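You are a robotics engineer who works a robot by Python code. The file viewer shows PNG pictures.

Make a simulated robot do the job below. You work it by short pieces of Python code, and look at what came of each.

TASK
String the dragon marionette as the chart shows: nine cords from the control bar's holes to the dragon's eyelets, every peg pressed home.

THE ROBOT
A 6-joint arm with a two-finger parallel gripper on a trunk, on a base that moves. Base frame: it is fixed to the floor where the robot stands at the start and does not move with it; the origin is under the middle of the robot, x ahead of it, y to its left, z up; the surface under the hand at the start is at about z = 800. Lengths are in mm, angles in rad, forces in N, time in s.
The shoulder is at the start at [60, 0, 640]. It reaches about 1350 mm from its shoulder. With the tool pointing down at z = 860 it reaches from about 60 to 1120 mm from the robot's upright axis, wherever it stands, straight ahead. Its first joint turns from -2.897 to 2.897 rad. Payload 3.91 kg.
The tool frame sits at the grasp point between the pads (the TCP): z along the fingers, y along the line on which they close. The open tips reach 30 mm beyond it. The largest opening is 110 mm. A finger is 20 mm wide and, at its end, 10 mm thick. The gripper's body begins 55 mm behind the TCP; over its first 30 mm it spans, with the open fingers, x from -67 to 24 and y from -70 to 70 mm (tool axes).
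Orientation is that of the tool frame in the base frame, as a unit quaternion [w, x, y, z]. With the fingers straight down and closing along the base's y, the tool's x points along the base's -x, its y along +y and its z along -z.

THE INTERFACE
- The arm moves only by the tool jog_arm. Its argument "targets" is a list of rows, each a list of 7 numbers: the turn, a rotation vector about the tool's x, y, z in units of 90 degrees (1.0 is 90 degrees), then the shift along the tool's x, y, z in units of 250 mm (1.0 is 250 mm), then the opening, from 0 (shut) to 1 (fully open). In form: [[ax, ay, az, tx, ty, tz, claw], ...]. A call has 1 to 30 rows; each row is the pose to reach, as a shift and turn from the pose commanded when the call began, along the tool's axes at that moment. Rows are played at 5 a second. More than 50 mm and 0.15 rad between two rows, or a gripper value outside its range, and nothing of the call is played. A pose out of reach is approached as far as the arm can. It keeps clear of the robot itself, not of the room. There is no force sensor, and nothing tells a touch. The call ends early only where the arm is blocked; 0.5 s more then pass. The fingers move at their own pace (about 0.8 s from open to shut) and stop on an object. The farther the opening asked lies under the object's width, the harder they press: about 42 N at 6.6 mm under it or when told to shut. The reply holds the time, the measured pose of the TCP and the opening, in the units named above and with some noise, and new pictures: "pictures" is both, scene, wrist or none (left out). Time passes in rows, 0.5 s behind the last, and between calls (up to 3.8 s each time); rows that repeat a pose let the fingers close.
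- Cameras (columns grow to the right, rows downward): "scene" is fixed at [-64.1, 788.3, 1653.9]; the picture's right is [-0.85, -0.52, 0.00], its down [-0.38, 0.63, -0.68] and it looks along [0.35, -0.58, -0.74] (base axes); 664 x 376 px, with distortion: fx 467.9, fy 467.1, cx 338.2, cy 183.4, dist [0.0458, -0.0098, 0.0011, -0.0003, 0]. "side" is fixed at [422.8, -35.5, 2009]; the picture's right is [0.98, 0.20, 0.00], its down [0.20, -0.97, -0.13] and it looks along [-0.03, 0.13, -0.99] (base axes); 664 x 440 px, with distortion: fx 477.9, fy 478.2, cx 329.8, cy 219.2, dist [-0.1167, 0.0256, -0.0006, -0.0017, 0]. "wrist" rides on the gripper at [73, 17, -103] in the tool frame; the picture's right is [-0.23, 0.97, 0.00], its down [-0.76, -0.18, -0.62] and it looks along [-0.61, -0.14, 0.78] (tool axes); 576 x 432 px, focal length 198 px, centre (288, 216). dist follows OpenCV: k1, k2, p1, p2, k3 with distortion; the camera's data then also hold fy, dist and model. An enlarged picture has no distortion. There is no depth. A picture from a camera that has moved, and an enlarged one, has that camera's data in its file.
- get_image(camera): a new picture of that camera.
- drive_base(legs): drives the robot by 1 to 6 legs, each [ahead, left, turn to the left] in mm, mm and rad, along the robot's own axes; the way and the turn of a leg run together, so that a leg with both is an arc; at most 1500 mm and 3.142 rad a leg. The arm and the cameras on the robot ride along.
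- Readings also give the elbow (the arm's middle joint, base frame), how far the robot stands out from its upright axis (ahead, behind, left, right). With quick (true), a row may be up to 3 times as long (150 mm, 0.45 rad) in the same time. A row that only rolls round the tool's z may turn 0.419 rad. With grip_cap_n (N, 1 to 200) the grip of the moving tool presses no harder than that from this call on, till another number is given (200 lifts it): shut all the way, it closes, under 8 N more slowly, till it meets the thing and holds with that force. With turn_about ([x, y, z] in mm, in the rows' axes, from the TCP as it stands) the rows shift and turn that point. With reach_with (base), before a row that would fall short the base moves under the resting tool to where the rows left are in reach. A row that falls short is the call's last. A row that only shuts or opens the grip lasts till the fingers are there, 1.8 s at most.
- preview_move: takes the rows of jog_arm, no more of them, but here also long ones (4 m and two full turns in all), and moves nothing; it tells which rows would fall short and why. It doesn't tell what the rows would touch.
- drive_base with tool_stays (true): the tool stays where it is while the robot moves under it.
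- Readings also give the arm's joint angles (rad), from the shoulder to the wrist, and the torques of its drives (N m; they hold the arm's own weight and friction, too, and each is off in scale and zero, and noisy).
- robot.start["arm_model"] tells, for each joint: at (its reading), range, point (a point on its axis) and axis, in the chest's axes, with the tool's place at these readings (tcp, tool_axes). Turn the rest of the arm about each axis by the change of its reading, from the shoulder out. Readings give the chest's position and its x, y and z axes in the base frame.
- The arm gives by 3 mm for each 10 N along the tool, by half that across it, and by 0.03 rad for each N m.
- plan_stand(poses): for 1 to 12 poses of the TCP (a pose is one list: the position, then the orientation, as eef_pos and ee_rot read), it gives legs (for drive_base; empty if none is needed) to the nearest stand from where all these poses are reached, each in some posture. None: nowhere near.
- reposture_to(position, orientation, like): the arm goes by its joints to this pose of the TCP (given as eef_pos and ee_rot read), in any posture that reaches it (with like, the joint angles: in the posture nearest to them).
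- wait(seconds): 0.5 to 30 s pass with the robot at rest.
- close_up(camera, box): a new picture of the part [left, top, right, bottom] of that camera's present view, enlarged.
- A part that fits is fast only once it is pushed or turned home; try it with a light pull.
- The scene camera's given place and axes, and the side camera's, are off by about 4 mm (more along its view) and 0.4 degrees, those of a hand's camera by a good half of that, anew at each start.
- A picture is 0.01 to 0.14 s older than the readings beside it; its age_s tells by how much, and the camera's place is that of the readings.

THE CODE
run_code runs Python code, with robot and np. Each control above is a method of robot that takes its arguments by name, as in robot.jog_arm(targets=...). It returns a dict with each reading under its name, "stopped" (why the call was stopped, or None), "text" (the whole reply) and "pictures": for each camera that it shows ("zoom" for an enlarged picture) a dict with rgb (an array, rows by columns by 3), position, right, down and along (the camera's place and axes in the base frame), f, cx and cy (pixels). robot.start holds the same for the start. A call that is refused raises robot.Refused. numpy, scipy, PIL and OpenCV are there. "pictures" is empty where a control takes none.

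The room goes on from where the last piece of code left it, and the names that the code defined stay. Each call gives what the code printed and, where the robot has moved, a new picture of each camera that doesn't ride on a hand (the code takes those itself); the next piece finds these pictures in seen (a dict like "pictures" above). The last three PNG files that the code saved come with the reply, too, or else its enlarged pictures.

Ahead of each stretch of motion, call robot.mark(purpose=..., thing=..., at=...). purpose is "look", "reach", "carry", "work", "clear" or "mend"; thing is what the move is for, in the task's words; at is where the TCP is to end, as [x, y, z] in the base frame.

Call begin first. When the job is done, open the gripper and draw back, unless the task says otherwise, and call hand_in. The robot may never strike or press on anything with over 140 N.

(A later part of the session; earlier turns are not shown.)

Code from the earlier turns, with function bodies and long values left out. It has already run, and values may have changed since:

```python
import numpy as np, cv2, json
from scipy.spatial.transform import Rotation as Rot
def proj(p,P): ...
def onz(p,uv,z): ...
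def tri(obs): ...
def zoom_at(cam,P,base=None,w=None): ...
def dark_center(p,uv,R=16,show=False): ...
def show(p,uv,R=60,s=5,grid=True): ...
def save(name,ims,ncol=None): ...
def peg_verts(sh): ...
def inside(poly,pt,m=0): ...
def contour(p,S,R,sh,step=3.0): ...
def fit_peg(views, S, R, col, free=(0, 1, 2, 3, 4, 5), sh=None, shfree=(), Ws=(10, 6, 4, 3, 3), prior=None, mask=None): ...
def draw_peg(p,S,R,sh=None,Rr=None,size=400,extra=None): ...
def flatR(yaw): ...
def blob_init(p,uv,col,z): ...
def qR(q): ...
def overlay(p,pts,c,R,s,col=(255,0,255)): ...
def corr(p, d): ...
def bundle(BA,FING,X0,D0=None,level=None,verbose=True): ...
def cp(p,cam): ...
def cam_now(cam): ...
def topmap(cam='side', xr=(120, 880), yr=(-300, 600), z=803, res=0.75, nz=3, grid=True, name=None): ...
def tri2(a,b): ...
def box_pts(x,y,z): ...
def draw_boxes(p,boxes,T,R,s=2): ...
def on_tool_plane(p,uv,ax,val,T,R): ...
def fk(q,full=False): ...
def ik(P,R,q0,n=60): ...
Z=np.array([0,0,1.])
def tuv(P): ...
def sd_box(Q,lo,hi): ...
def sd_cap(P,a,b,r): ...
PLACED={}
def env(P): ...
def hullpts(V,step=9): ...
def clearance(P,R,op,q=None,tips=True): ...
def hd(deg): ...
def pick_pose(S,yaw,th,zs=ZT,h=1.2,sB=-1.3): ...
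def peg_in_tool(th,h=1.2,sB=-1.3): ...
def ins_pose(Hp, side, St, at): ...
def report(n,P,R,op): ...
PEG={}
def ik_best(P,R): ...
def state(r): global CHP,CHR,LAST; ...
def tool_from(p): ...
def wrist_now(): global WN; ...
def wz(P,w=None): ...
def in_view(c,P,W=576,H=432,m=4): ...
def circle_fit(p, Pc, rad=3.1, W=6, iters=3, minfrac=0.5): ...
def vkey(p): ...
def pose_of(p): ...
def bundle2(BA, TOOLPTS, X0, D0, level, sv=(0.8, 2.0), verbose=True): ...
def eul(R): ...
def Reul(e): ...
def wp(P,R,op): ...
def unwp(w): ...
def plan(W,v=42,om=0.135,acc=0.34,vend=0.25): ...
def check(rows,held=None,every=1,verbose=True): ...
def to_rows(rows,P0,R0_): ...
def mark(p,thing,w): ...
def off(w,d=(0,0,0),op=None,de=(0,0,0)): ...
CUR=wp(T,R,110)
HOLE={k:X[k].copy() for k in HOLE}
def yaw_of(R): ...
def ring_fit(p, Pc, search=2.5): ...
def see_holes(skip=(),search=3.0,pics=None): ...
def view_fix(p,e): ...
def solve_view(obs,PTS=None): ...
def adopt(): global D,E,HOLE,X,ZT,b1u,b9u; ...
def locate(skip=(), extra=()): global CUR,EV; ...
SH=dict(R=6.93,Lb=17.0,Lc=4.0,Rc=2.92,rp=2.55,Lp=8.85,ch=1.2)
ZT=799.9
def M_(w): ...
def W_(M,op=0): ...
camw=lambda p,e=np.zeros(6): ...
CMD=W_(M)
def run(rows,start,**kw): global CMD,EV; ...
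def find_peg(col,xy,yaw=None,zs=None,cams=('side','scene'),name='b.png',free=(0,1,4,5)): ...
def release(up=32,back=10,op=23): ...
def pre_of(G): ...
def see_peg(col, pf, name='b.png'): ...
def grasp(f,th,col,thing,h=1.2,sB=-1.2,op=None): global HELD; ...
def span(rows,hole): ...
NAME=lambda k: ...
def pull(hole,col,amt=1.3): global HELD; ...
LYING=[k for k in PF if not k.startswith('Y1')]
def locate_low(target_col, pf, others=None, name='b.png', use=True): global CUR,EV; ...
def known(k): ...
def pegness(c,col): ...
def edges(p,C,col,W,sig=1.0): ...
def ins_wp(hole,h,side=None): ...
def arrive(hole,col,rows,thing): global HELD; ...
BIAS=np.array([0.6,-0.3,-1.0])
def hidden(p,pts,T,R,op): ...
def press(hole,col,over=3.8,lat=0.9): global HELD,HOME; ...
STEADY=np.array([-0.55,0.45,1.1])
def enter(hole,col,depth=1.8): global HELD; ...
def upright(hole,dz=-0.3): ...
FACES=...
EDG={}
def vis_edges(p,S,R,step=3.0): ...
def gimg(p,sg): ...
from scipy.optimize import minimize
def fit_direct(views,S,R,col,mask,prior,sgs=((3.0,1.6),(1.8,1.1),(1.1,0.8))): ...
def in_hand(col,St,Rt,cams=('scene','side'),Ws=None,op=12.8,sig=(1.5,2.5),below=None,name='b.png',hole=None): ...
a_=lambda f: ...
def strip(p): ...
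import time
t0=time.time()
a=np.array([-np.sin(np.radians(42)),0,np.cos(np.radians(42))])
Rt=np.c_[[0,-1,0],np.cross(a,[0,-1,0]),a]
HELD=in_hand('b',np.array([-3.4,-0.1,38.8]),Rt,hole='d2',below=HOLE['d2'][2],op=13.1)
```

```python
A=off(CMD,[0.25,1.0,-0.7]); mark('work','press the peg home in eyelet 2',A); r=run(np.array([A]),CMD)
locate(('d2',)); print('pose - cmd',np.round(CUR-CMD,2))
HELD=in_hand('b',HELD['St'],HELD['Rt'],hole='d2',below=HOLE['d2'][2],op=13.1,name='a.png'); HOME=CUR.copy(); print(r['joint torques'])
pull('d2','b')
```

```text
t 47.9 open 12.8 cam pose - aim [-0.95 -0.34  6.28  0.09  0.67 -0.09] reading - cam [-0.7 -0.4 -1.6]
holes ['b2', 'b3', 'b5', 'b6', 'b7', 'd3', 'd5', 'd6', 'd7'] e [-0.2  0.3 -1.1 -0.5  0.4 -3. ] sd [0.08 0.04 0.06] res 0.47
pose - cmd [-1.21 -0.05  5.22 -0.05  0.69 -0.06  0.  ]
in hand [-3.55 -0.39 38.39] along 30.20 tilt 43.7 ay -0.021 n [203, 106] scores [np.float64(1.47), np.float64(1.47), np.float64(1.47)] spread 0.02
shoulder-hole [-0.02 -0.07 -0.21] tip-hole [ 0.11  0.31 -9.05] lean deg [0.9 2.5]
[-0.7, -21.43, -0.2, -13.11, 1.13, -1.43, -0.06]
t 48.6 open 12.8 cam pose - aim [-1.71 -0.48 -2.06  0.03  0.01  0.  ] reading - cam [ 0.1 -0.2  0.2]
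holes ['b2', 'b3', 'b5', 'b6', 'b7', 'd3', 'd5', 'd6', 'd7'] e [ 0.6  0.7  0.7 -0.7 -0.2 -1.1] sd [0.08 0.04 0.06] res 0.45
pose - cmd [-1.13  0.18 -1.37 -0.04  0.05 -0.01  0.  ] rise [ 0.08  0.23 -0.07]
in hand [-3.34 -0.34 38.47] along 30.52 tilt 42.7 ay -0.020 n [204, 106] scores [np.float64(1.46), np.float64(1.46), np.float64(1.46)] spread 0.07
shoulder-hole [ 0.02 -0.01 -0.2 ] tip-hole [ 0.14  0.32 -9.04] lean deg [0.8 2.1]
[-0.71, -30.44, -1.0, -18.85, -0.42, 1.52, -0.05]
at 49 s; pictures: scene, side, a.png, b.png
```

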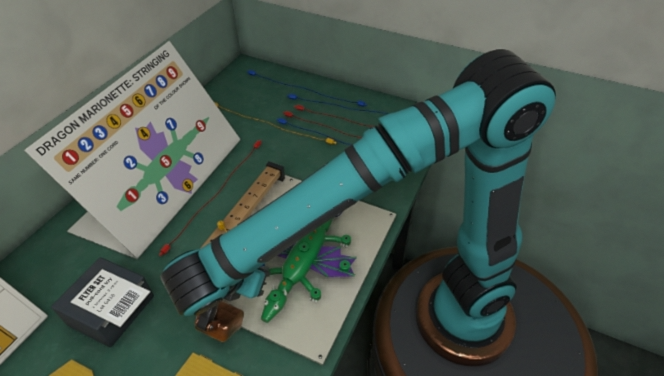

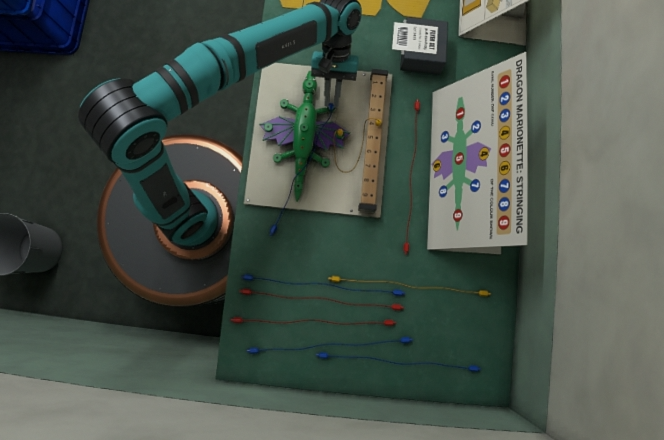

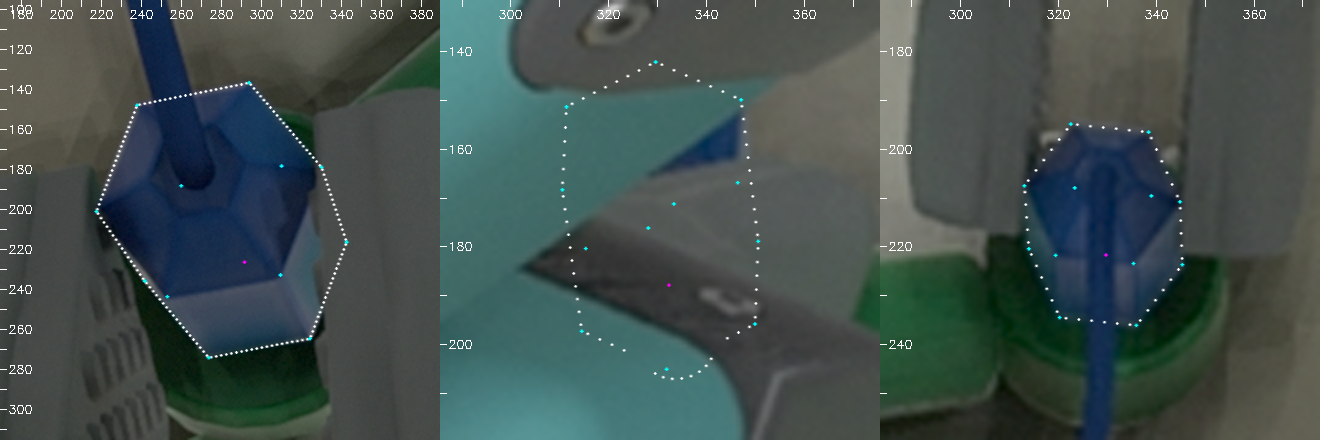

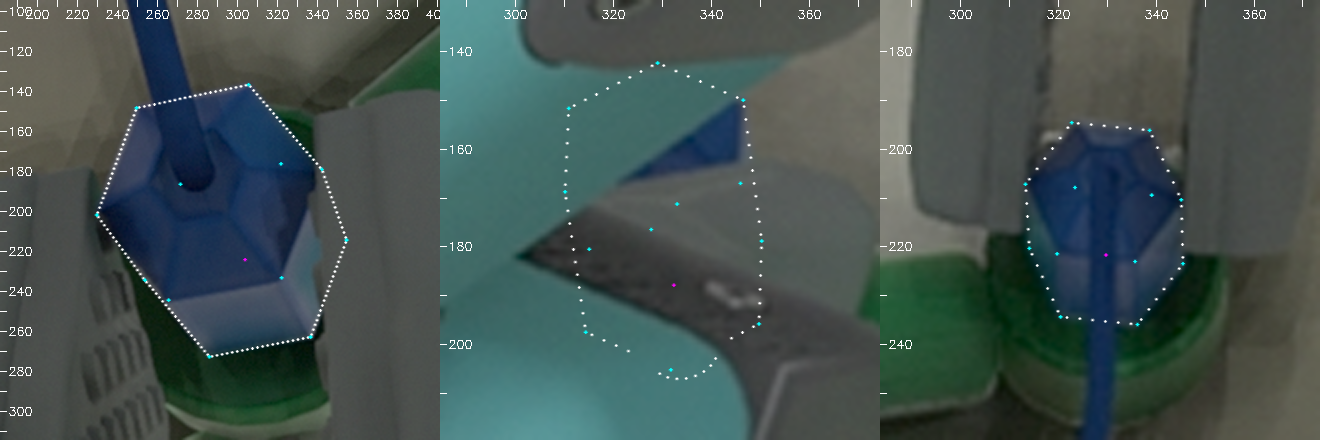

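```python
PLACED['d2']='b'; LYING=[k for k in LYING if not k.startswith('B1')]
P=onz(cam_now('side'),(273,231),806); print(P)
pf=find_peg('b',P,cams=('side',))
for th in (40,43,46,49):
    report('pick %d'%th,*pick_pose(pf['S'],yaw_of(pf['R']),th,ZT),28)
    St,at=peg_in_tool(th)
    for sd_ in (-25,-45): report('   b2 %d'%sd_,*ins_pose(HOLE['b2'],sd_,St,at),22)
_=topmap('side',xr=(150,550),yr=(0,550),z=820,res=0.6,name='a.png')
```

```text
[263.59   61.949 806.   ]
peg [261.7  57.6 805.9] yaw -103.1 pitch 0.0 n [54] rms 0.12
pick 40 [-0.39 -0.28  2.38 -0.55  1.51  2.35] lim 0.19 [(1.2, 'tip', 'table'), (13.7, 'cam', 'dragon'), (18.1, 'finger', 'table'), (45.3, 'body', 'dragon')]
   b2 -25 [-0.42  0.3   1.69  0.63  1.76  0.78] lim 0.25 [(0.7, 'tip', 'bar'), (7.5, 'block', 'chart'), (14.8, 'finger', 'bar'), (16.6, 'hinge', 'chart')]
   b2 -45 [-0.38  0.22  1.81  0.78  1.56  0.97] lim 0.45 [(0.7, 'tip', 'bar'), (14.8, 'finger', 'bar'), (24.9, 'block', 'board'), (31.0, 'body', 'pegs')]
pick 43 [-0.41 -0.27  2.38 -0.58  1.54  2.38] lim 0.18 [(1.2, 'tip', 'table'), (6.2, 'cam', 'dragon'), (17.3, 'finger', 'table'), (41.3, 'body', 'dragon')]
   b2 -25 [-0.43  0.29  1.69  0.6   1.73  0.79] lim 0.28 [(0.7, 'tip', 'bar'), (11.2, 'block', 'chart'), (15.7, 'finger', 'bar'), (23.1, 'hinge', 'chart')]
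   b2 -45 [-0.39  0.21  1.8   0.74  1.53  0.98] lim 0.47 [(0.7, 'tip', 'bar'), (15.7, 'finger', 'bar'), (29.7, 'block', 'bar'), (33.0, 'body', 'pegs')]
pick 46 [-0.42 -0.25  2.39 -0.61  1.57  2.41] lim 0.18 [(-1.1, 'cam', 'dragon'), (1.2, 'tip', 'table'), (16.5, 'finger', 'table'), (37.3, 'body', 'dragon')]
   b2 -25 [-0.44  0.28  1.69  0.57  1.7   0.79] lim 0.31 [(0.7, 'tip', 'bar'), (15.2, 'block', 'chart'), (16.5, 'finger', 'bar'), (29.9, 'hinge', 'chart')]
   b2 -45 [-0.4   0.2   1.8   0.7   1.51  1.  ] lim 0.50 [(0.7, 'tip', 'bar'), (16.5, 'finger', 'bar'), (31.5, 'block', 'bar'), (35.2, 'body', 'pegs')]
pick 49 [-0.44 -0.23  2.39 -0.63  1.6   2.43] lim 0.18 [(-7.5, 'cam', 'dragon'), (1.2, 'tip', 'table'), (15.6, 'finger', 'table'), (33.4, 'body', 'dragon')]
   b2 -25 [-0.45  0.26  1.7   0.54  1.67  0.8 ] lim 0.34 [(0.7, 'tip', 'bar'), (17.3, 'finger', 'bar'), (19.6, 'block', 'chart'), (37.1, 'hinge', 'chart')]
   b2 -45 [-0.41  0.19  1.8   0.66  1.48  1.02] lim 0.52 [(0.7, 'tip', 'bar'), (17.3, 'finger', 'bar'), (33.4, 'block', 'bar'), (37.4, 'body', 'pegs')]
at 49 s; pictures: b.png, a.png
```

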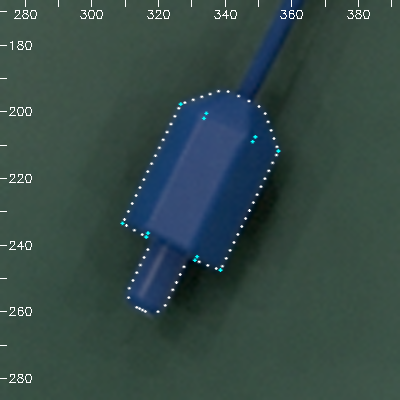

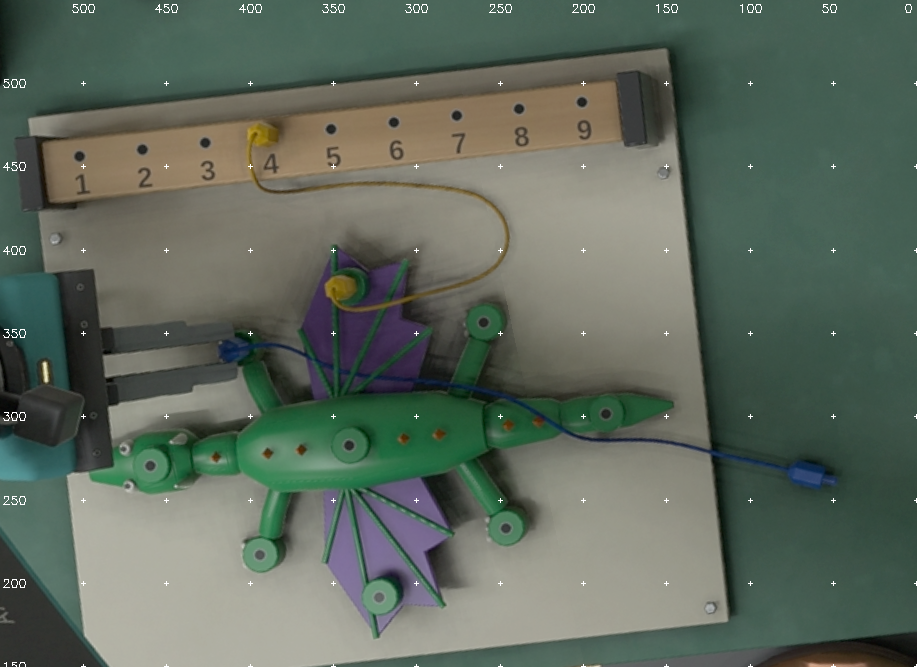

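```python
_env0=env
def env(P):
    o=_env0(P); o['spikes']=np.min([sd_cap(P,(x,y,z-6),(x,y,z-2),2.5) for x,y,z in ((283.7,378,851),(286.3,358,852),(292,302,852),(294,282,851),(298.5,243,840),(300.5,224,838),(279,417,840))],0); return o
G=wp(*pick_pose(pf['S'],yaw_of(pf['R']),41,ZT,h=1.2),28); PRE=pre_of(G); report('pick',*unwp(G),28)
w0,w1=release(back=8)
W=[w0,off(w1,Z*45),np.r_[320,290,950,25,10,0,28],np.r_[285,130,925,-65,-25,0,28],off(PRE,Z*55-hd(G[3])*8),PRE]
rows=np.vstack([w0,plan(W)]); lim,_=check(rows)
if lim>0.05:
    mark('reach','second peg of the blue cord for number 2',PRE); r=run(rows,CMD); f=locate_low('b',pf)
```

```text
pick [-0.39 -0.28  2.38 -0.56  1.52  2.36] lim 0.19 [(1.2, 'tip', 'table'), (10.3, 'cam', 'spikes'), (17.8, 'finger', 'table'), (43.9, 'body', 'dragon')]
rows 33 lim 0.21 dq 0.14 q6 1.33 end q [-0.41 -0.29  2.35 -0.56  1.55  2.36] [(3.7, 'tip', 'pegs', 0), (14.4, 'block', 'board', 0), (14.8, 'finger', 'pegs', 0), (23.4, 'cam', 'spikes', 32)]
t 57.2 open 27.5 cam pose - aim [-2.6   1.11  3.16  0.35 -0.27 -0.13] reading - cam [ 1.1 -3.3 -2.1]
used ['t', 'Y2a'] e0 [ 1.1 -1.4 -1.4] e [ 1.4 -1.5 -1.3  1.1 -1.1 -1. ] res [0.1 0.  0.1 0. ]
seen - map [0.64 2.26 1.13] yaw -103.3 n 122 rms 0.15 pose - cmd [-1.2 -0.3  1.9  0.2 -0.2 -0.1  0. ]
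at 57 s; pictures: scene, side, b.png
```

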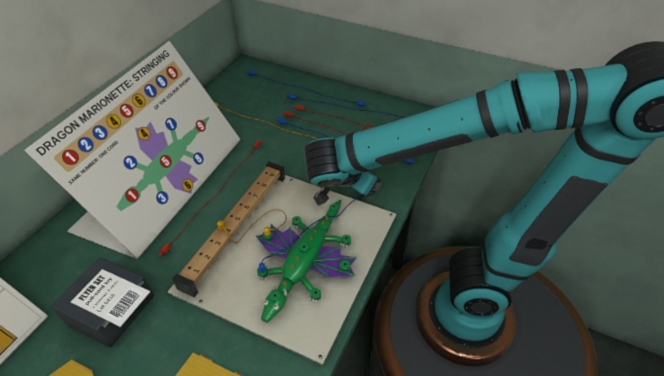

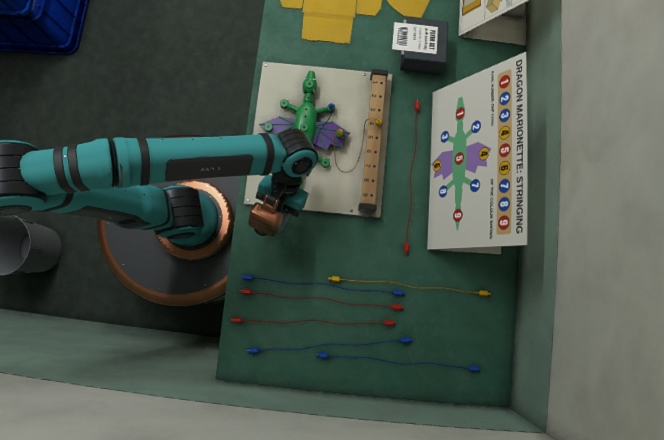

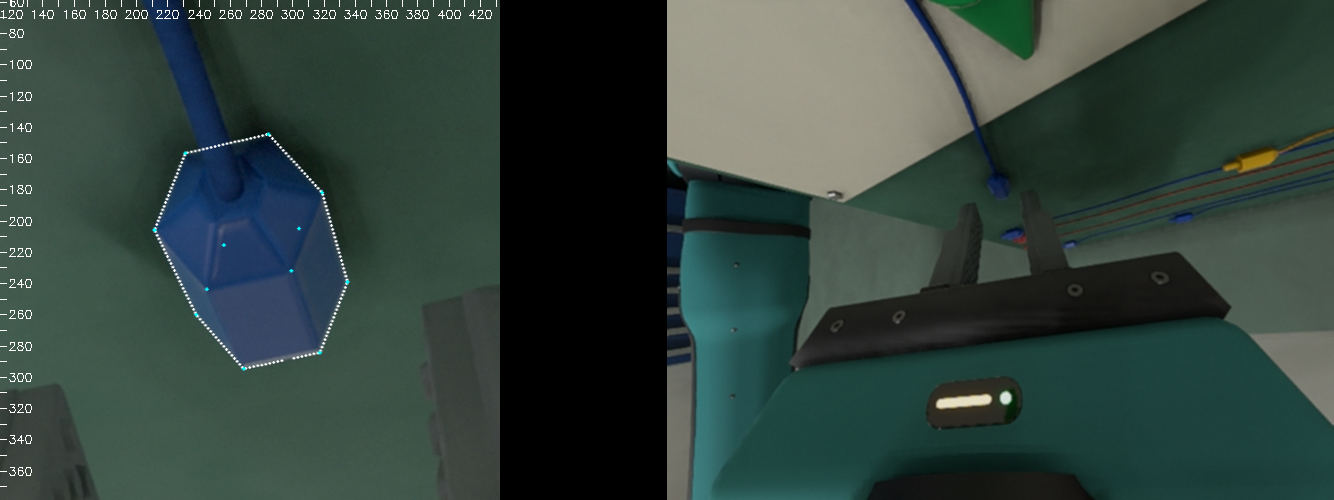

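```python
pc=cp(view_fix(wz(pf['S']-pf['R'][:,2]*8),EV),'wrist')
g=fit_direct([pc],pf['S'],pf['R'],'b',lambda p,C:np.ones(len(C),bool),lambda S2,R2:np.r_[(S2-pf['S'])/5,R2[2,2]/0.01,R2[2,0]/0.02])
print(g['S']-pf['S'],yaw_of(g['R']),g['score'])
T,R=unwp(CUR); pts=np.array([[x,sy*y,29.8] for x in (-9.8,9.8) for y in (14.5,) for sy in(-1,1)])@R.T+T
z=cp(zoom_at('scene',pf['S'],cam_now('scene')),'scene')
save('a.png',[draw_peg(pc,g['S'],g['R'],Rr=110,size=600),draw_peg(z,pf['S'],pf['R'],Rr=90,size=600,extra=pts)])
```

```text
[0.096 0.88  0.449] -103.4765283352939 1.28272821927912
at 57 s; pictures: a.png
```

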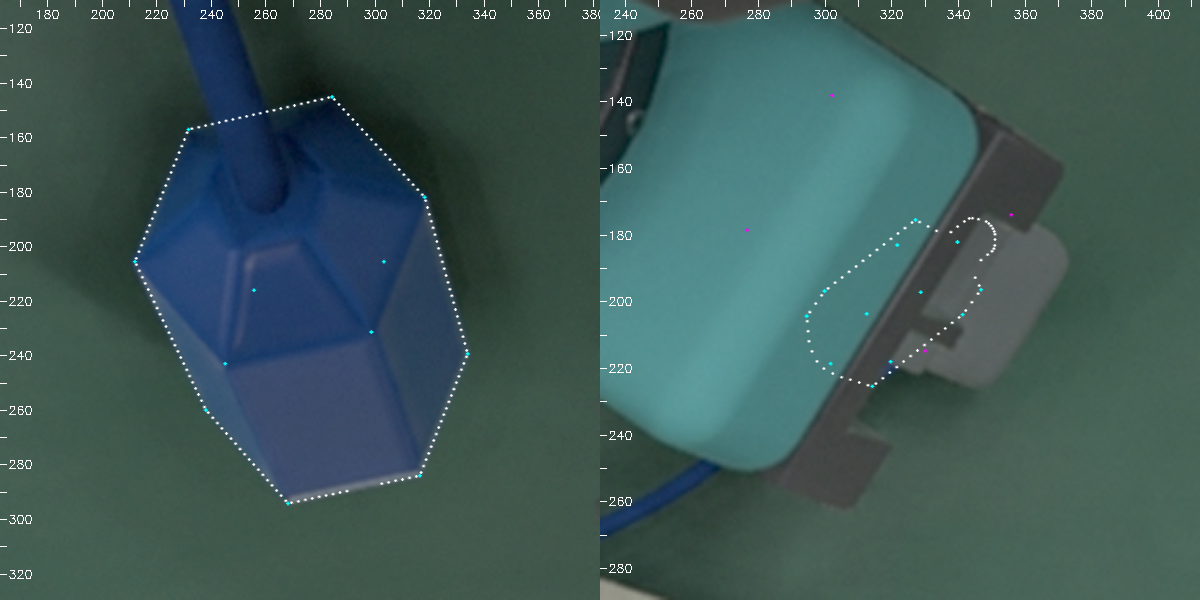

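```python
r=grasp(dict(S=(pf['S']+g['S'])/2,R=pf['R']),41,'b','second peg of the blue cord for number 2',h=1.0,sB=-1.3)
I=ins_wp('b2',HELD,-45); PRE=off(I,Z*13.5+BIAS); report('ins',*unwp(I),23)
W=[CMD,off(CMD,Z*90+[5,5,0],de=(3,5,0)),np.r_[305,160,1080,-85,-10,0,0],np.r_[360,370,1185,-65,25,0,0],np.r_[400,520,1080,-50,44,0,0],np.r_[420,500,950,-45,I[4],0,0],off(PRE,Z*40),PRE]
rows=plan(W,v=38); lim,_=check(rows); print(span(rows,'d2'))
```

```text
t 58.8 open 12.3 cam pose - aim [ 0.38 -1.7  -0.01 -0.44  0.1   0.34] reading - cam [ 0.3 -0.2 -1.7]
in hand [-6.4  -0.16 37.04] along 29.14 tilt 49.0 ay -0.005 n [186] scores [np.float64(1.09), np.float64(1.07)] spread 0.53
planned [-5.65 -0.   36.98]
ins [-0.38  0.22  1.81  0.77  1.55  0.97] lim 0.46 [(1.3, 'tip', 'bar'), (15.7, 'finger', 'bar'), (27.0, 'block', 'board'), (31.9, 'body', 'pegs')]
rows 27 lim 0.20 dq 0.10 q6 1.53 end q [-0.38  0.21  1.79  0.77  1.57  0.99] [(12.0, 'tip', 'table', 0), (22.0, 'cam', 'spikes', 0), (28.2, 'finger', 'bar', 26), (32.8, 'block', 'bar', 26)]
[352. 347. 341. 336. 333. 330. 329. 328. 326. 325. 323. 323. 323. 322. 318. 311. 298. 282. 265. 245. 218. 189. 163. 147. 137. 131. 129.]
at 59 s; pictures: scene, side, b.png
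```

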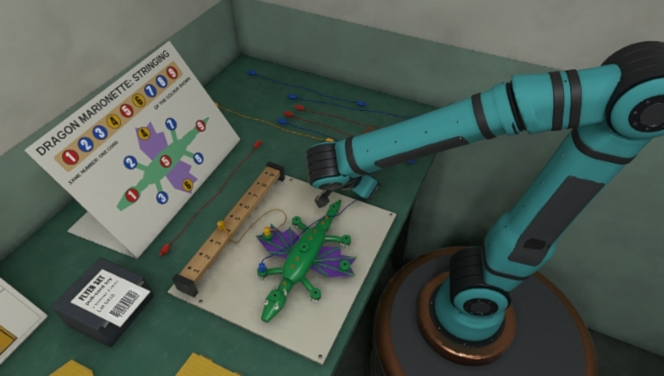

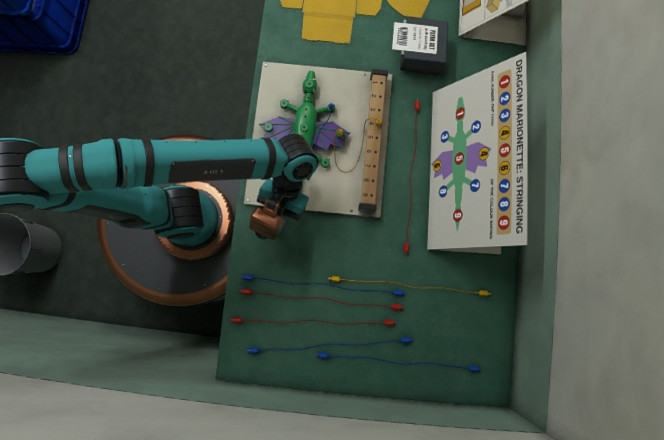

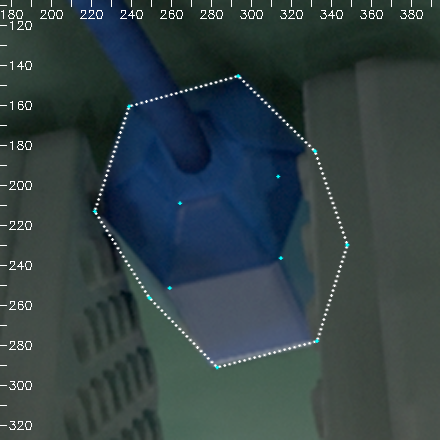

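```python
def span(rows,hole):
    o=[]
    for w in rows:
        P,R=unwp(w); o.append(np.linalg.norm(P+R@(HELD['St']-HELD['Rt'][:,2]*21)-HOLE[hole]-Z*21))
    return np.round(o)
W=[CMD,off(CMD,Z*90+[5,8,0],de=(3,5,0)),np.r_[305,170,1065,-85,-10,0,0],np.r_[360,370,1150,-65,25,0,0],np.r_[400,520,1060,-50,44,0,0],np.r_[420,500,945,-45,I[4],0,0],off(PRE,Z*40),PRE]
rows=plan(W,v=38); lim,_=check(rows); sp_=span(rows,'d2'); print(sp_)
if lim>0.05 and sp_[4:].max()<325: arrive('b2','b',rows,'blue cord to bar hole 2')
```

```text
rows 26 lim 0.20 dq 0.10 q6 1.53 end q [-0.38  0.21  1.79  0.77  1.57  0.99] [(11.8, 'tip', 'table', 0), (21.7, 'cam', 'spikes', 0), (28.2, 'finger', 'bar', 25), (32.8, 'block', 'bar', 25)]
[336. 331. 325. 319. 315. 313. 311. 310. 309. 308. 307. 306. 306. 304. 299. 291. 279. 266. 249. 226. 197. 171. 155. 144. 136. 134.]
t 65.1 open 12.3 cam pose - aim [-2.79 -0.1   0.44 -0.18  0.2  -0.24] reading - cam [ 2.2 -0.5 -1.3]
holes ['d1', 'd3', 'd5', 'd6', 'd8', 'd9'] e [ 1.6  0.7 -0.2 -0.5 -2.6 -1. ] sd [0.29 0.29 0.3 ] res 0.39
pose - cmd [-1.13  0.59  0.14 -0.14  0.08 -0.1   0.  ]
in hand [-6.08 -0.21 37.07] along 29.33 tilt 48.0 ay -0.010 n [188, 182, 70] scores [np.float64(1.37), np.float64(1.38)] spread 0.01
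shoulder-hole [-0.75  0.4  12.87] tip-hole [-0.94  0.45  4.02] lean deg [-1.2  0.3]
[0.81, -34.97, -0.5, -19.05, 0.84, 0.82, -0.07]
at 65 s; pictures: scene, side, b.png, a.png
```

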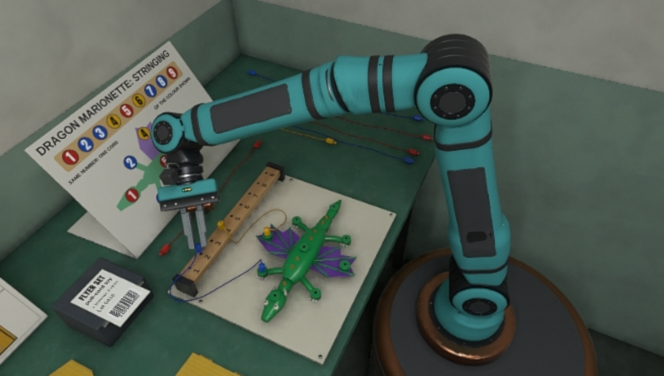

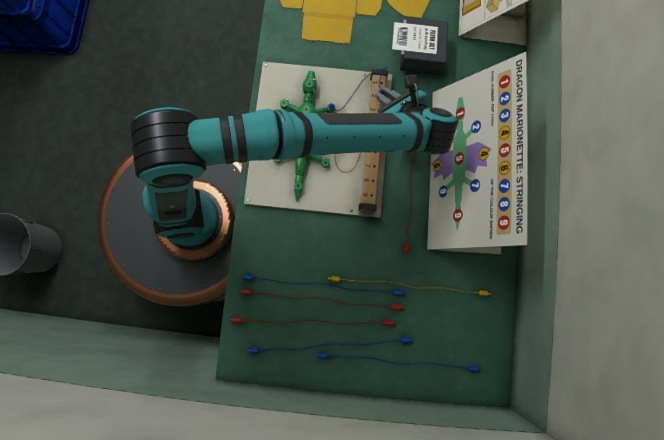

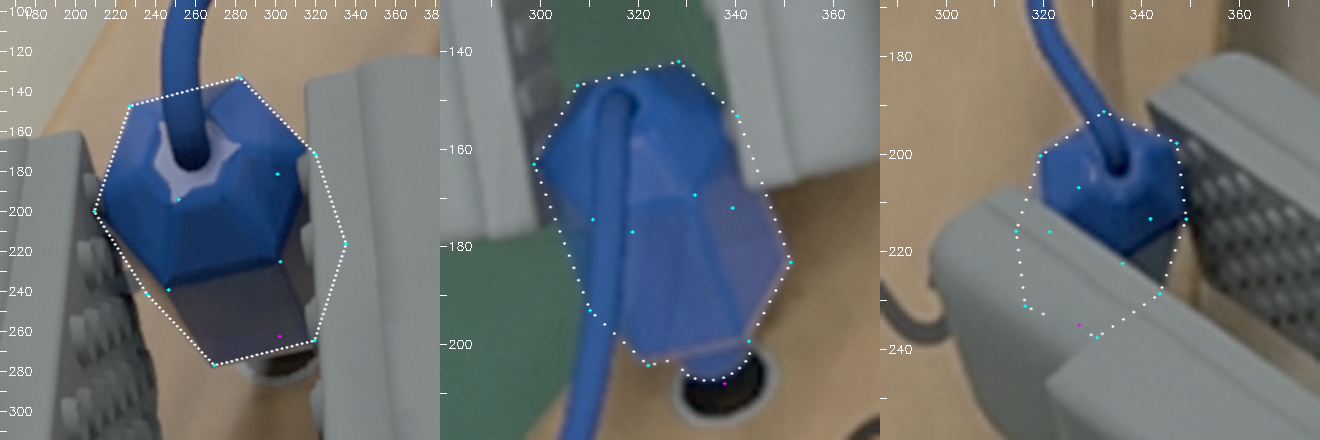

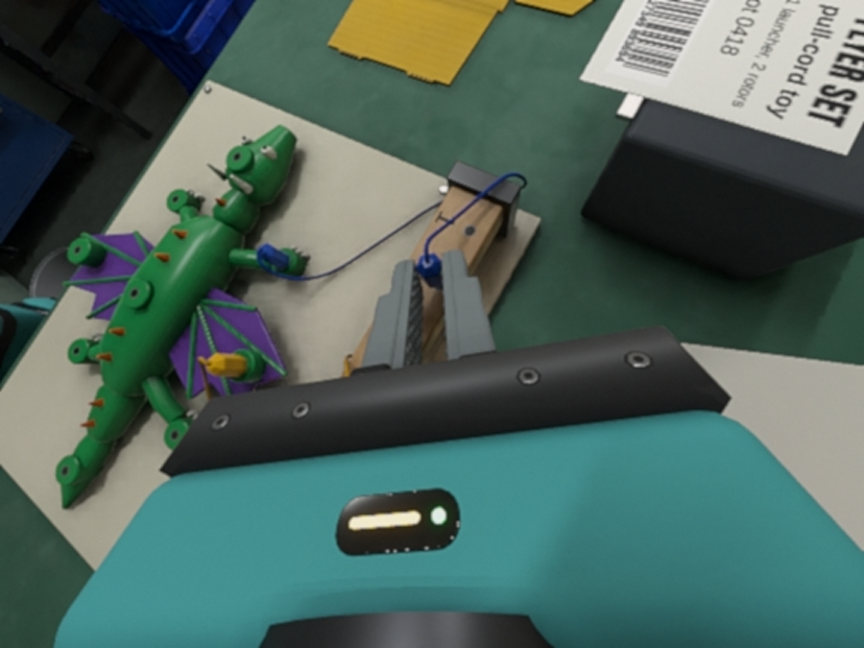

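```python
a,_=topmap('side',xr=(300,560),yr=(350,620),z=840,res=0.45,nz=5)
b,_=topmap('scene',xr=(300,560),yr=(350,620),z=840,res=0.45,nz=5)
save('a.png',[a,b])
```

```text
at 65 s; pictures: a.png
```

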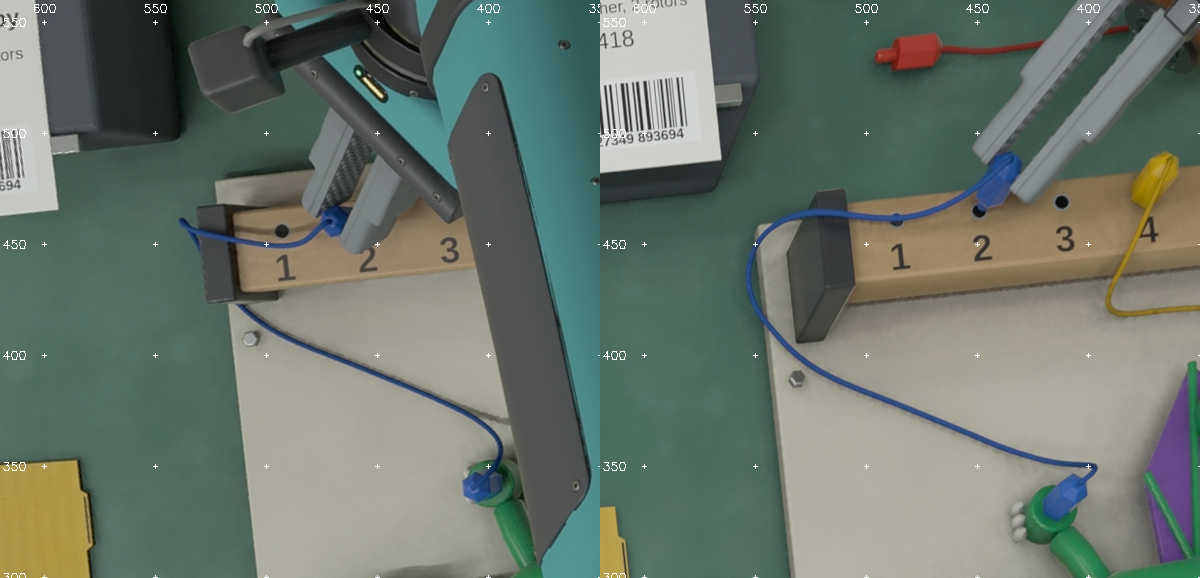

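```python
I=ins_wp('b2',HELD,-45); PRE=off(I,Z*13.5+[0.9,-0.5,-0.5])
e_=list(PRE[3:])
W=[CMD,off(CMD,Z*45+[-10,0,0]),np.r_[[370,470,1030],e_],np.r_[[350,465,935],e_],np.r_[[425,452,905],e_],off(PRE,Z*18+[-4,0,0]),PRE]
rows=plan(W,v=34); lim,wst=check(rows); print(span(rows,'d2'),rows[:,:3].round())
if lim>0.05 and min(v[0] for v in wst.values())>10:
    _m=mark; mark=lambda p,t,w:_m('mend',t,w); arrive('b2','b',rows,'blue cord number 2, off bar hole 1'); mark=_m
```

```text
rows 13 lim 0.34 dq 0.07 q6 1.56 end q [-0.39  0.2   1.79  0.75  1.56  1.  ] [(14.2, 'tip', 'bar', 12), (25.8, 'block', 'pegs', 8), (28.9, 'finger', 'bar', 12), (44.2, 'body', 'pegs', 12)]
[135. 139. 148. 161. 178. 188. 158. 128. 115. 121. 131. 134. 134.] [[ 456.  455.  878.]
 [ 448.  456.  899.]
 [ 434.  458.  930.]
 [ 417.  461.  959.]
 [ 398.  464.  986.]
 [ 372.  468. 1003.]
 [ 359.  467.  974.]
 [ 363.  464.  941.]
 [ 388.  458.  920.]
 [ 418.  454.  907.]
 [ 445.  454.  891.]
 [ 457.  454.  875.]
 [ 459.  454.  867.]]
t 68.2 open 12.3 cam pose - aim [-0.87  1.64  1.28 -0.21  0.13 -0.33] reading - cam [ 0.8 -0.4  0.1]
holes ['b1', 'd1', 'd3', 'd5', 'd6', 'd8', 'd9'] e [ 0.7 -0.3 -0.2 -0.  -2.1 -0.7] sd [0.12 0.16 0.28] res 0.44
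pose - cmd [-0.09  1.37  1.01 -0.15  0.04 -0.2   0.  ]
in hand [-6.01 -0.25 36.97] along 29.24 tilt 47.9 ay -0.014 n [192, 181, 67] scores [np.float64(1.36), np.float64(1.36)] spread 0.03
shoulder-hole [ 0.76  0.8  14.13] tip-hole [0.64 0.7  5.28] lean deg [-0.8 -0.6]
[0.21, -35.08, -0.17, -18.68, 0.81, 0.65, 0.01]
at 68 s; pictures: scene, side, b.png, a.png
```

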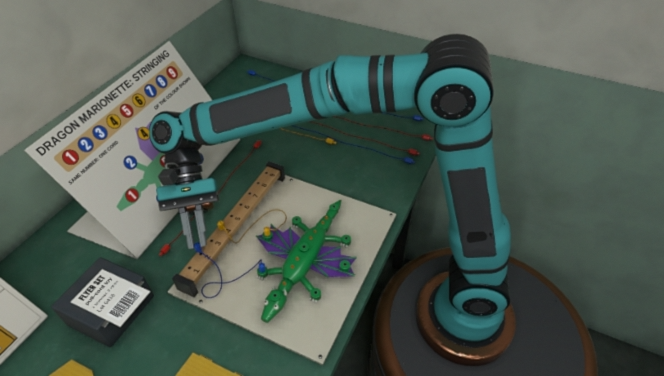

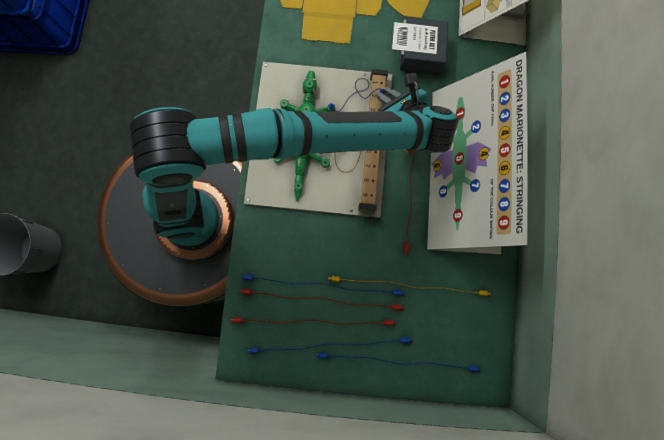

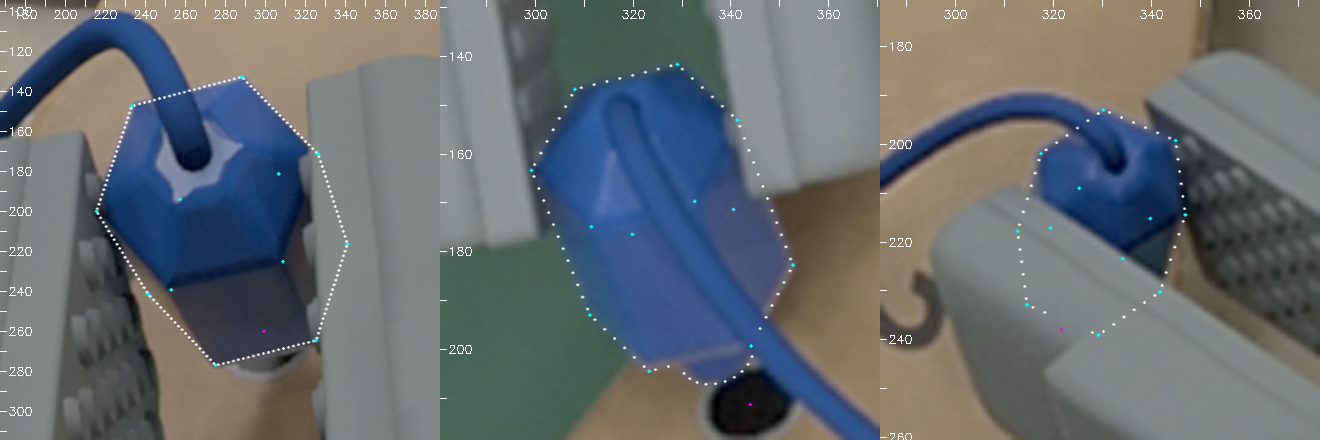

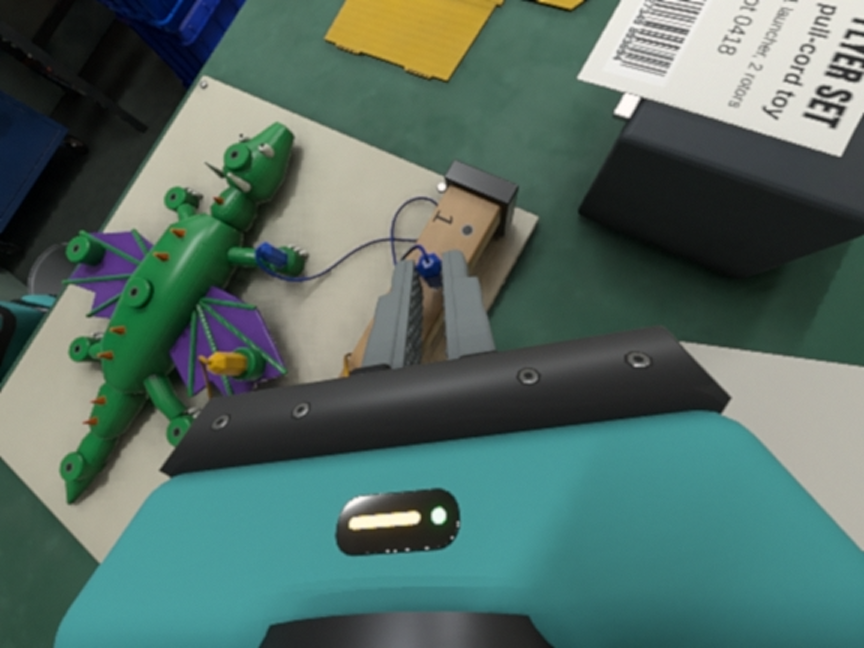

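```python
def ok_entered(hole):
    t=HELD['tip']-HOLE[hole]; lean=np.degrees(np.linalg.norm(HELD['R'][:2,2]))
    good=np.linalg.norm(t[:2])<0.75 and t[2]<-0.7 and lean<5; print('entered',good); return good
def ok_home(hole):
    d=HELD['S']-HOLE[hole]; lean=np.degrees(np.linalg.norm(HELD['R'][:2,2]))
    good=np.linalg.norm(d[:2])<0.6 and d[2]<0.05 and lean<3; print('home',good); return good
def seat(hole,col):
    print('--enter'); enter(hole,col)
    if not ok_entered(hole): return False
    print('--press'); press(hole,col)
    if not ok_home(hole): return False
    print('--pull'); pull(hole,col)
    good=ok_home(hole) and (CUR-HOME)[2]<0.35
    if good: PLACED[hole]=col
    return good
print(seat('b2','b'))
```

```text
--enter
t 69.0 open 12.3 cam pose - aim [-1.87  1.77  0.67 -0.04  0.35 -0.49] reading - cam [ 0.4 -1.6 -0. ]
holes ['b1', 'd1', 'd3', 'd5', 'd6', 'd8', 'd9'] e [ 1.1 -0.9  0.4 -0.2  0.2 -1.6] sd [0.11 0.16 0.26] res 0.48
pose - cmd [-0.73  0.93  1.12 -0.15  0.35 -0.51  0.  ] expected [-0.43  0.68  1.08]
in hand [-5.88 -0.11 36.84] along 29.13 tilt 47.7 ay -0.006 n [193, 171, 70] scores [np.float64(1.33), np.float64(1.33), np.float64(1.33)] spread 0.03
shoulder-hole [-0.18  0.39  7.26] tip-hole [-0.3   0.38 -1.59] lean deg [-0.8 -0.1]
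[1.8, -33.76, -0.27, -17.65, 0.3, 0.03, -0.1]
entered True
--press
shift [ 0.01 -0.37  0.  ]
t 70.4 open 12.3 cam pose - aim [-0.73  1.8   5.19 -0.04  0.8   0.07] reading - cam [ 0.7 -0.3  0.3]
holes ['b1', 'd1', 'd3', 'd5', 'd6', 'd8', 'd9'] e [ 0.  -0.9  0.1  1.5  1.  -0.5] sd [0.11 0.15 0.24] res 0.42
pose - cmd [-0.7   0.93  5.36 -0.05  0.9   0.1   0.  ]
in hand [-6.26 -0.13 36.81] along 28.83 tilt 49.1 ay -0.010 n [192, 171, 65] scores [np.float64(1.24), np.float64(1.24), np.float64(1.29)] spread 0.40
shoulder-hole [ 0.02 -0.12 -0.28] tip-hole [ 0.   -0.21 -9.13] lean deg [-0.1 -0.5]
[1.75, -28.13, -0.12, -11.98, -2.24, -0.23, -0.13]
home True
--pull
t 70.9 open 12.3 cam pose - aim [-1.92  1.77 -0.86 -0.37  0.23 -0.24] reading - cam [ 2.  -0.3 -0.3]
holes ['b1', 'd1', 'd3', 'd5', 'd6', 'd8', 'd9'] e [ 1.2 -0.9 -0.5  0.3 -1.  -0.8] sd [0.11 0.15 0.24] res 0.44
pose - cmd [-0.65  0.89 -1.36 -0.36  0.2  -0.16  0.  ] rise [ 0.05 -0.05 -0.06]
in hand [-5.81  0.18 37.24] along 29.73 tilt 46.8 ay 0.011 n [191, 171, 68] scores [np.float64(1.25), np.float64(1.25), np.float64(1.25)] spread 0.39
shoulder-hole [-0.11  0.42 -0.27] tip-hole [-0.19  0.62 -9.11] lean deg [-0.5  1.3]
[1.66, -36.4, -0.05, -19.1, 0.21, 1.12, -0.08]
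home True
True
at 71 s; pictures: scene, side, b.png
```

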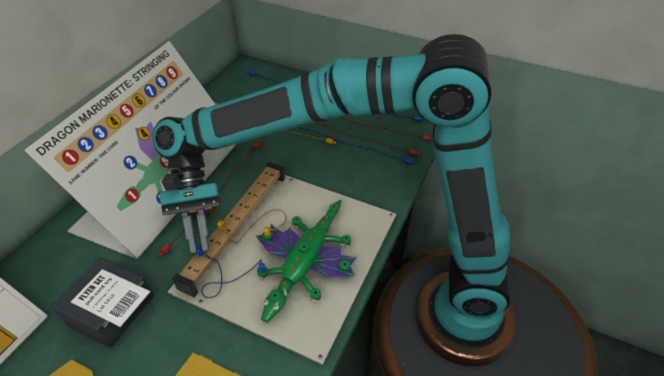

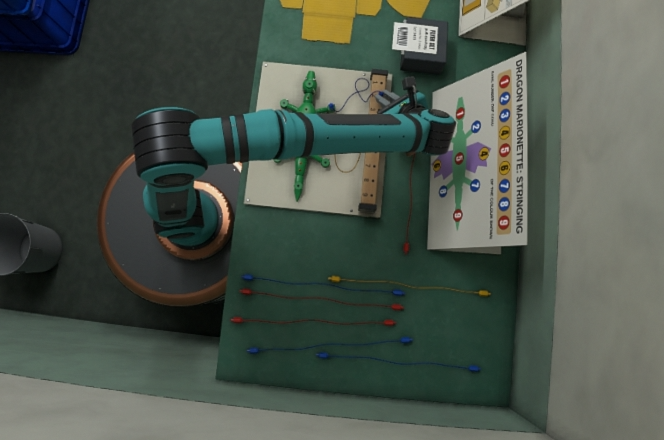

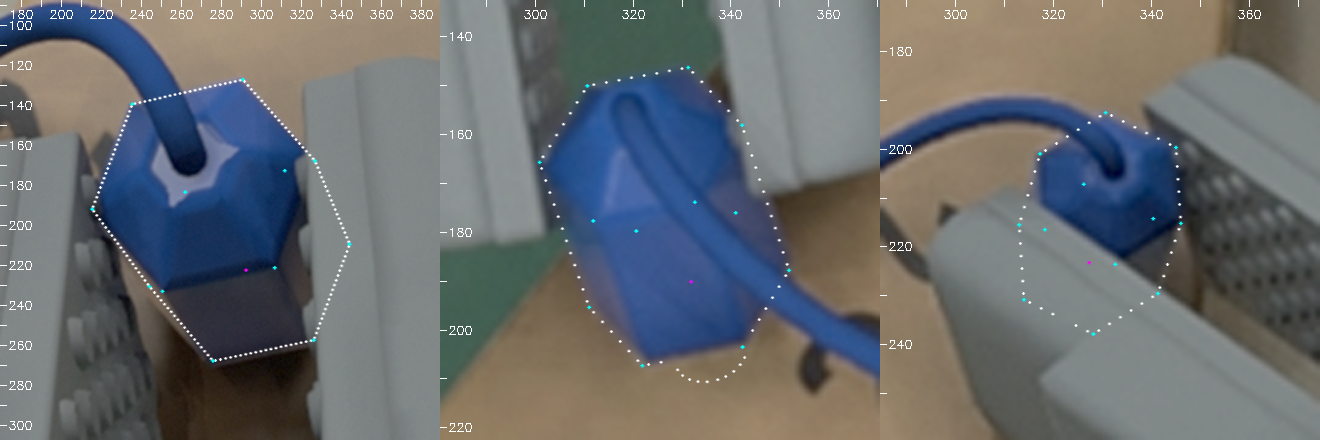

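```python
pf=find_peg('b',PEG['B2b'][0]-hd(6)*9,yaw=6,cams=('side',),name=None); print(PEG['B2b'])
G=wp(*pick_pose(pf['S'],yaw_of(pf['R']),50,ZT,h=1.8),23); PRE=pre_of(G)
w0,w1=release(back=4)
W=[w0,off(w1,Z*35),np.r_[530,230,950,-22,8,0,23],off(PRE,Z*75-hd(G[3])*10+[0,20,0],de=(0,10,0)),PRE]
rows=np.vstack([w0,plan(W)]); lim,wst=check(rows)
if lim>0.05:
    mark('reach','peg of the blue cord for number 3',PRE); r=run(rows,CMD); f=locate_low('b',pf)
```

```text
peg [611.9 -23.6 805.9] yaw 6.2 pitch 0.0 n [56] rms 0.32
(array([611.966, -23.648, 805.725]), np.float64(6.207347760379251))
rows 19 lim 0.34 dq 0.40 q6 0.31 end q [ 0.24 -0.09  2.23  1.05  0.31 -1.26] [(2.2, 'tip', 'bar', 0), (15.8, 'finger', 'pegs', 0), (29.6, 'block', 'board', 0), (33.9, 'body', 'pegs', 0)]
t 76.3 open 23.3 cam pose - aim [ 0.99 -1.02  1.87  0.18  0.27 -0.05] reading - cam [-0.1  1.5 -0.6]
used ['t', 'R1b', 'R2b', 'B3b', 'R3b'] e0 [-0.6  0.9 -0.6] e [ 0.3  0.3  0.3  0.4 -1.6 -0.7] res [-0.2  0.3 -0.1  0.2  0.1  0.1  0.2 -0.6 -0.1 -0.1]
seen - map [-0.09  0.11 -0.09] yaw 6.3 n 117 rms 0.67 pose - cmd [ 1.3 -0.7  2.2  0.1  0.2 -0.   0. ]
at 76 s; pictures: scene, side, b.png
```

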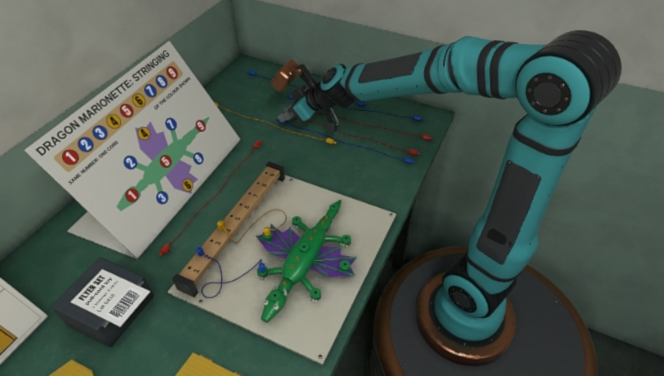

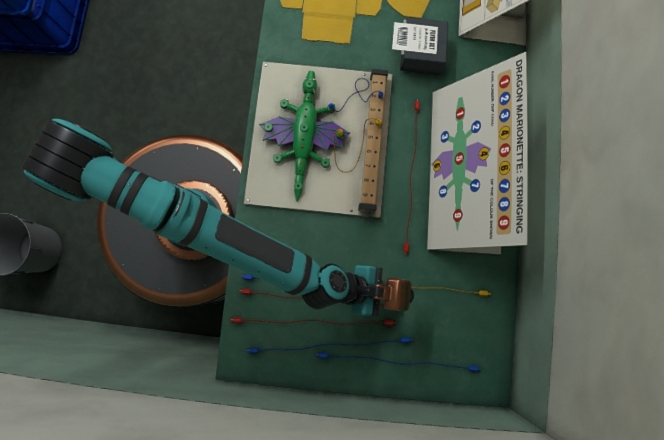

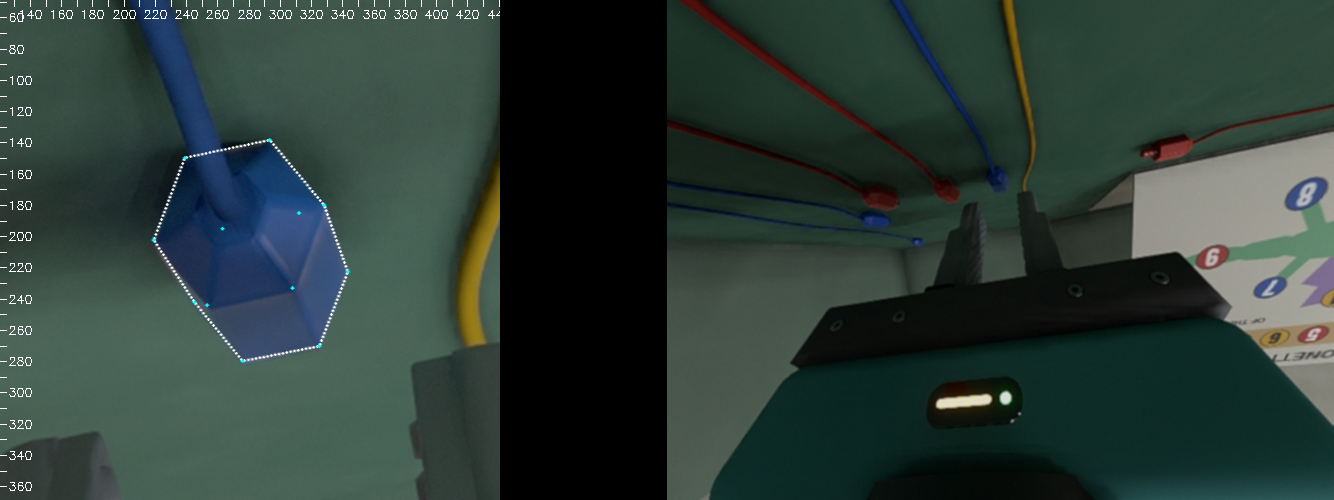

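```python
def grasp(f,th,col,thing,h=1.2,sB=-1.2):
    global HELD
    G=wp(*pick_pose(f['S'],yaw_of(f['R']),th,f['S'][2]-6.0,h=h,sB=sB),CUR[6]); G[3]=(G[3]-CUR[3]+180)%360-180+CUR[3]
    err=CUR-CMD; pe=STEADY+0.5*(err[:3]-STEADY); pe[2]=min(pe[2],err[2]); A=off(G,-pe); S0=off(CMD,op=CUR[6])
    rows=np.vstack([plan([S0,off(A,Z*6),A],v=12),off(A,op=0)])
    mark('reach',thing,G); r=run(rows,CMD)
    Pg,Rg=unwp(G); HELD=in_hand(col,Rg.T@(f['S']-Pg),Rg.T@f['R'],cams=(),sig=(0.4,1.5),op=r['opening']+0.3)
    s=Rg.T@(f['S']-Pg); a=HELD['Rt'][:,2]; print('planned',np.round(s,2),'finger corner to shoulder %.1f'%((HELD['St']-[-10,0,30])@a)); return r
r=grasp(pf,50,'b','peg of the blue cord for number 3',h=1.7,sB=-0.9)
LYING=[k for k in LYING if not k.startswith('B2')]
I=ins_wp('d3',HELD,100); PRE=off(I,Z*14.5+BIAS+[0,-1,0]); report('ins',*unwp(I),23)
W=[CMD,off(CMD,Z*80-hd(CMD[3])*35,de=(0,8,0)),np.r_[470,-10,1010,15,-20,0,0],np.r_[340,170,975,55,15,0,0],np.r_[235,345,925,90,36,0,0],off(PRE,Z*50),PRE]
rows=plan(W,v=34); lim,_=check(rows)
```

```text
t 78.2 open 12.5 cam pose - aim [-0.87 -0.34  2.17  0.29  0.21  0.07] reading - cam [ 0.9 -0.6 -0. ]
in hand [-3.15 -0.   37.55] along 30.61 tilt 40.5 ay -0.002 n [197] scores [np.float64(1.28), np.float64(1.28)] spread 0.39
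planned [-2.14  0.   37.77] finger corner to shoulder 1.3
ins [-1.1  -0.02  2.1  -0.4   1.66 -0.55] lim 0.35 [(4.6, 'tip', 'dragon'), (11.6, 'block', 'board'), (21.5, 'finger', 'dragon'), (40.1, 'body', 'dragon')]
rows 26 lim 0.22 dq 0.23 q6 0.30 end q [-1.1  -0.03  2.08 -0.4   1.68 -0.56] [(10.3, 'tip', 'table', 0), (23.7, 'block', 'board', 25), (24.8, 'finger', 'table', 0), (33.3, 'cam', 'table', 0)]
at 78 s; pictures: scene, side, b.png
```

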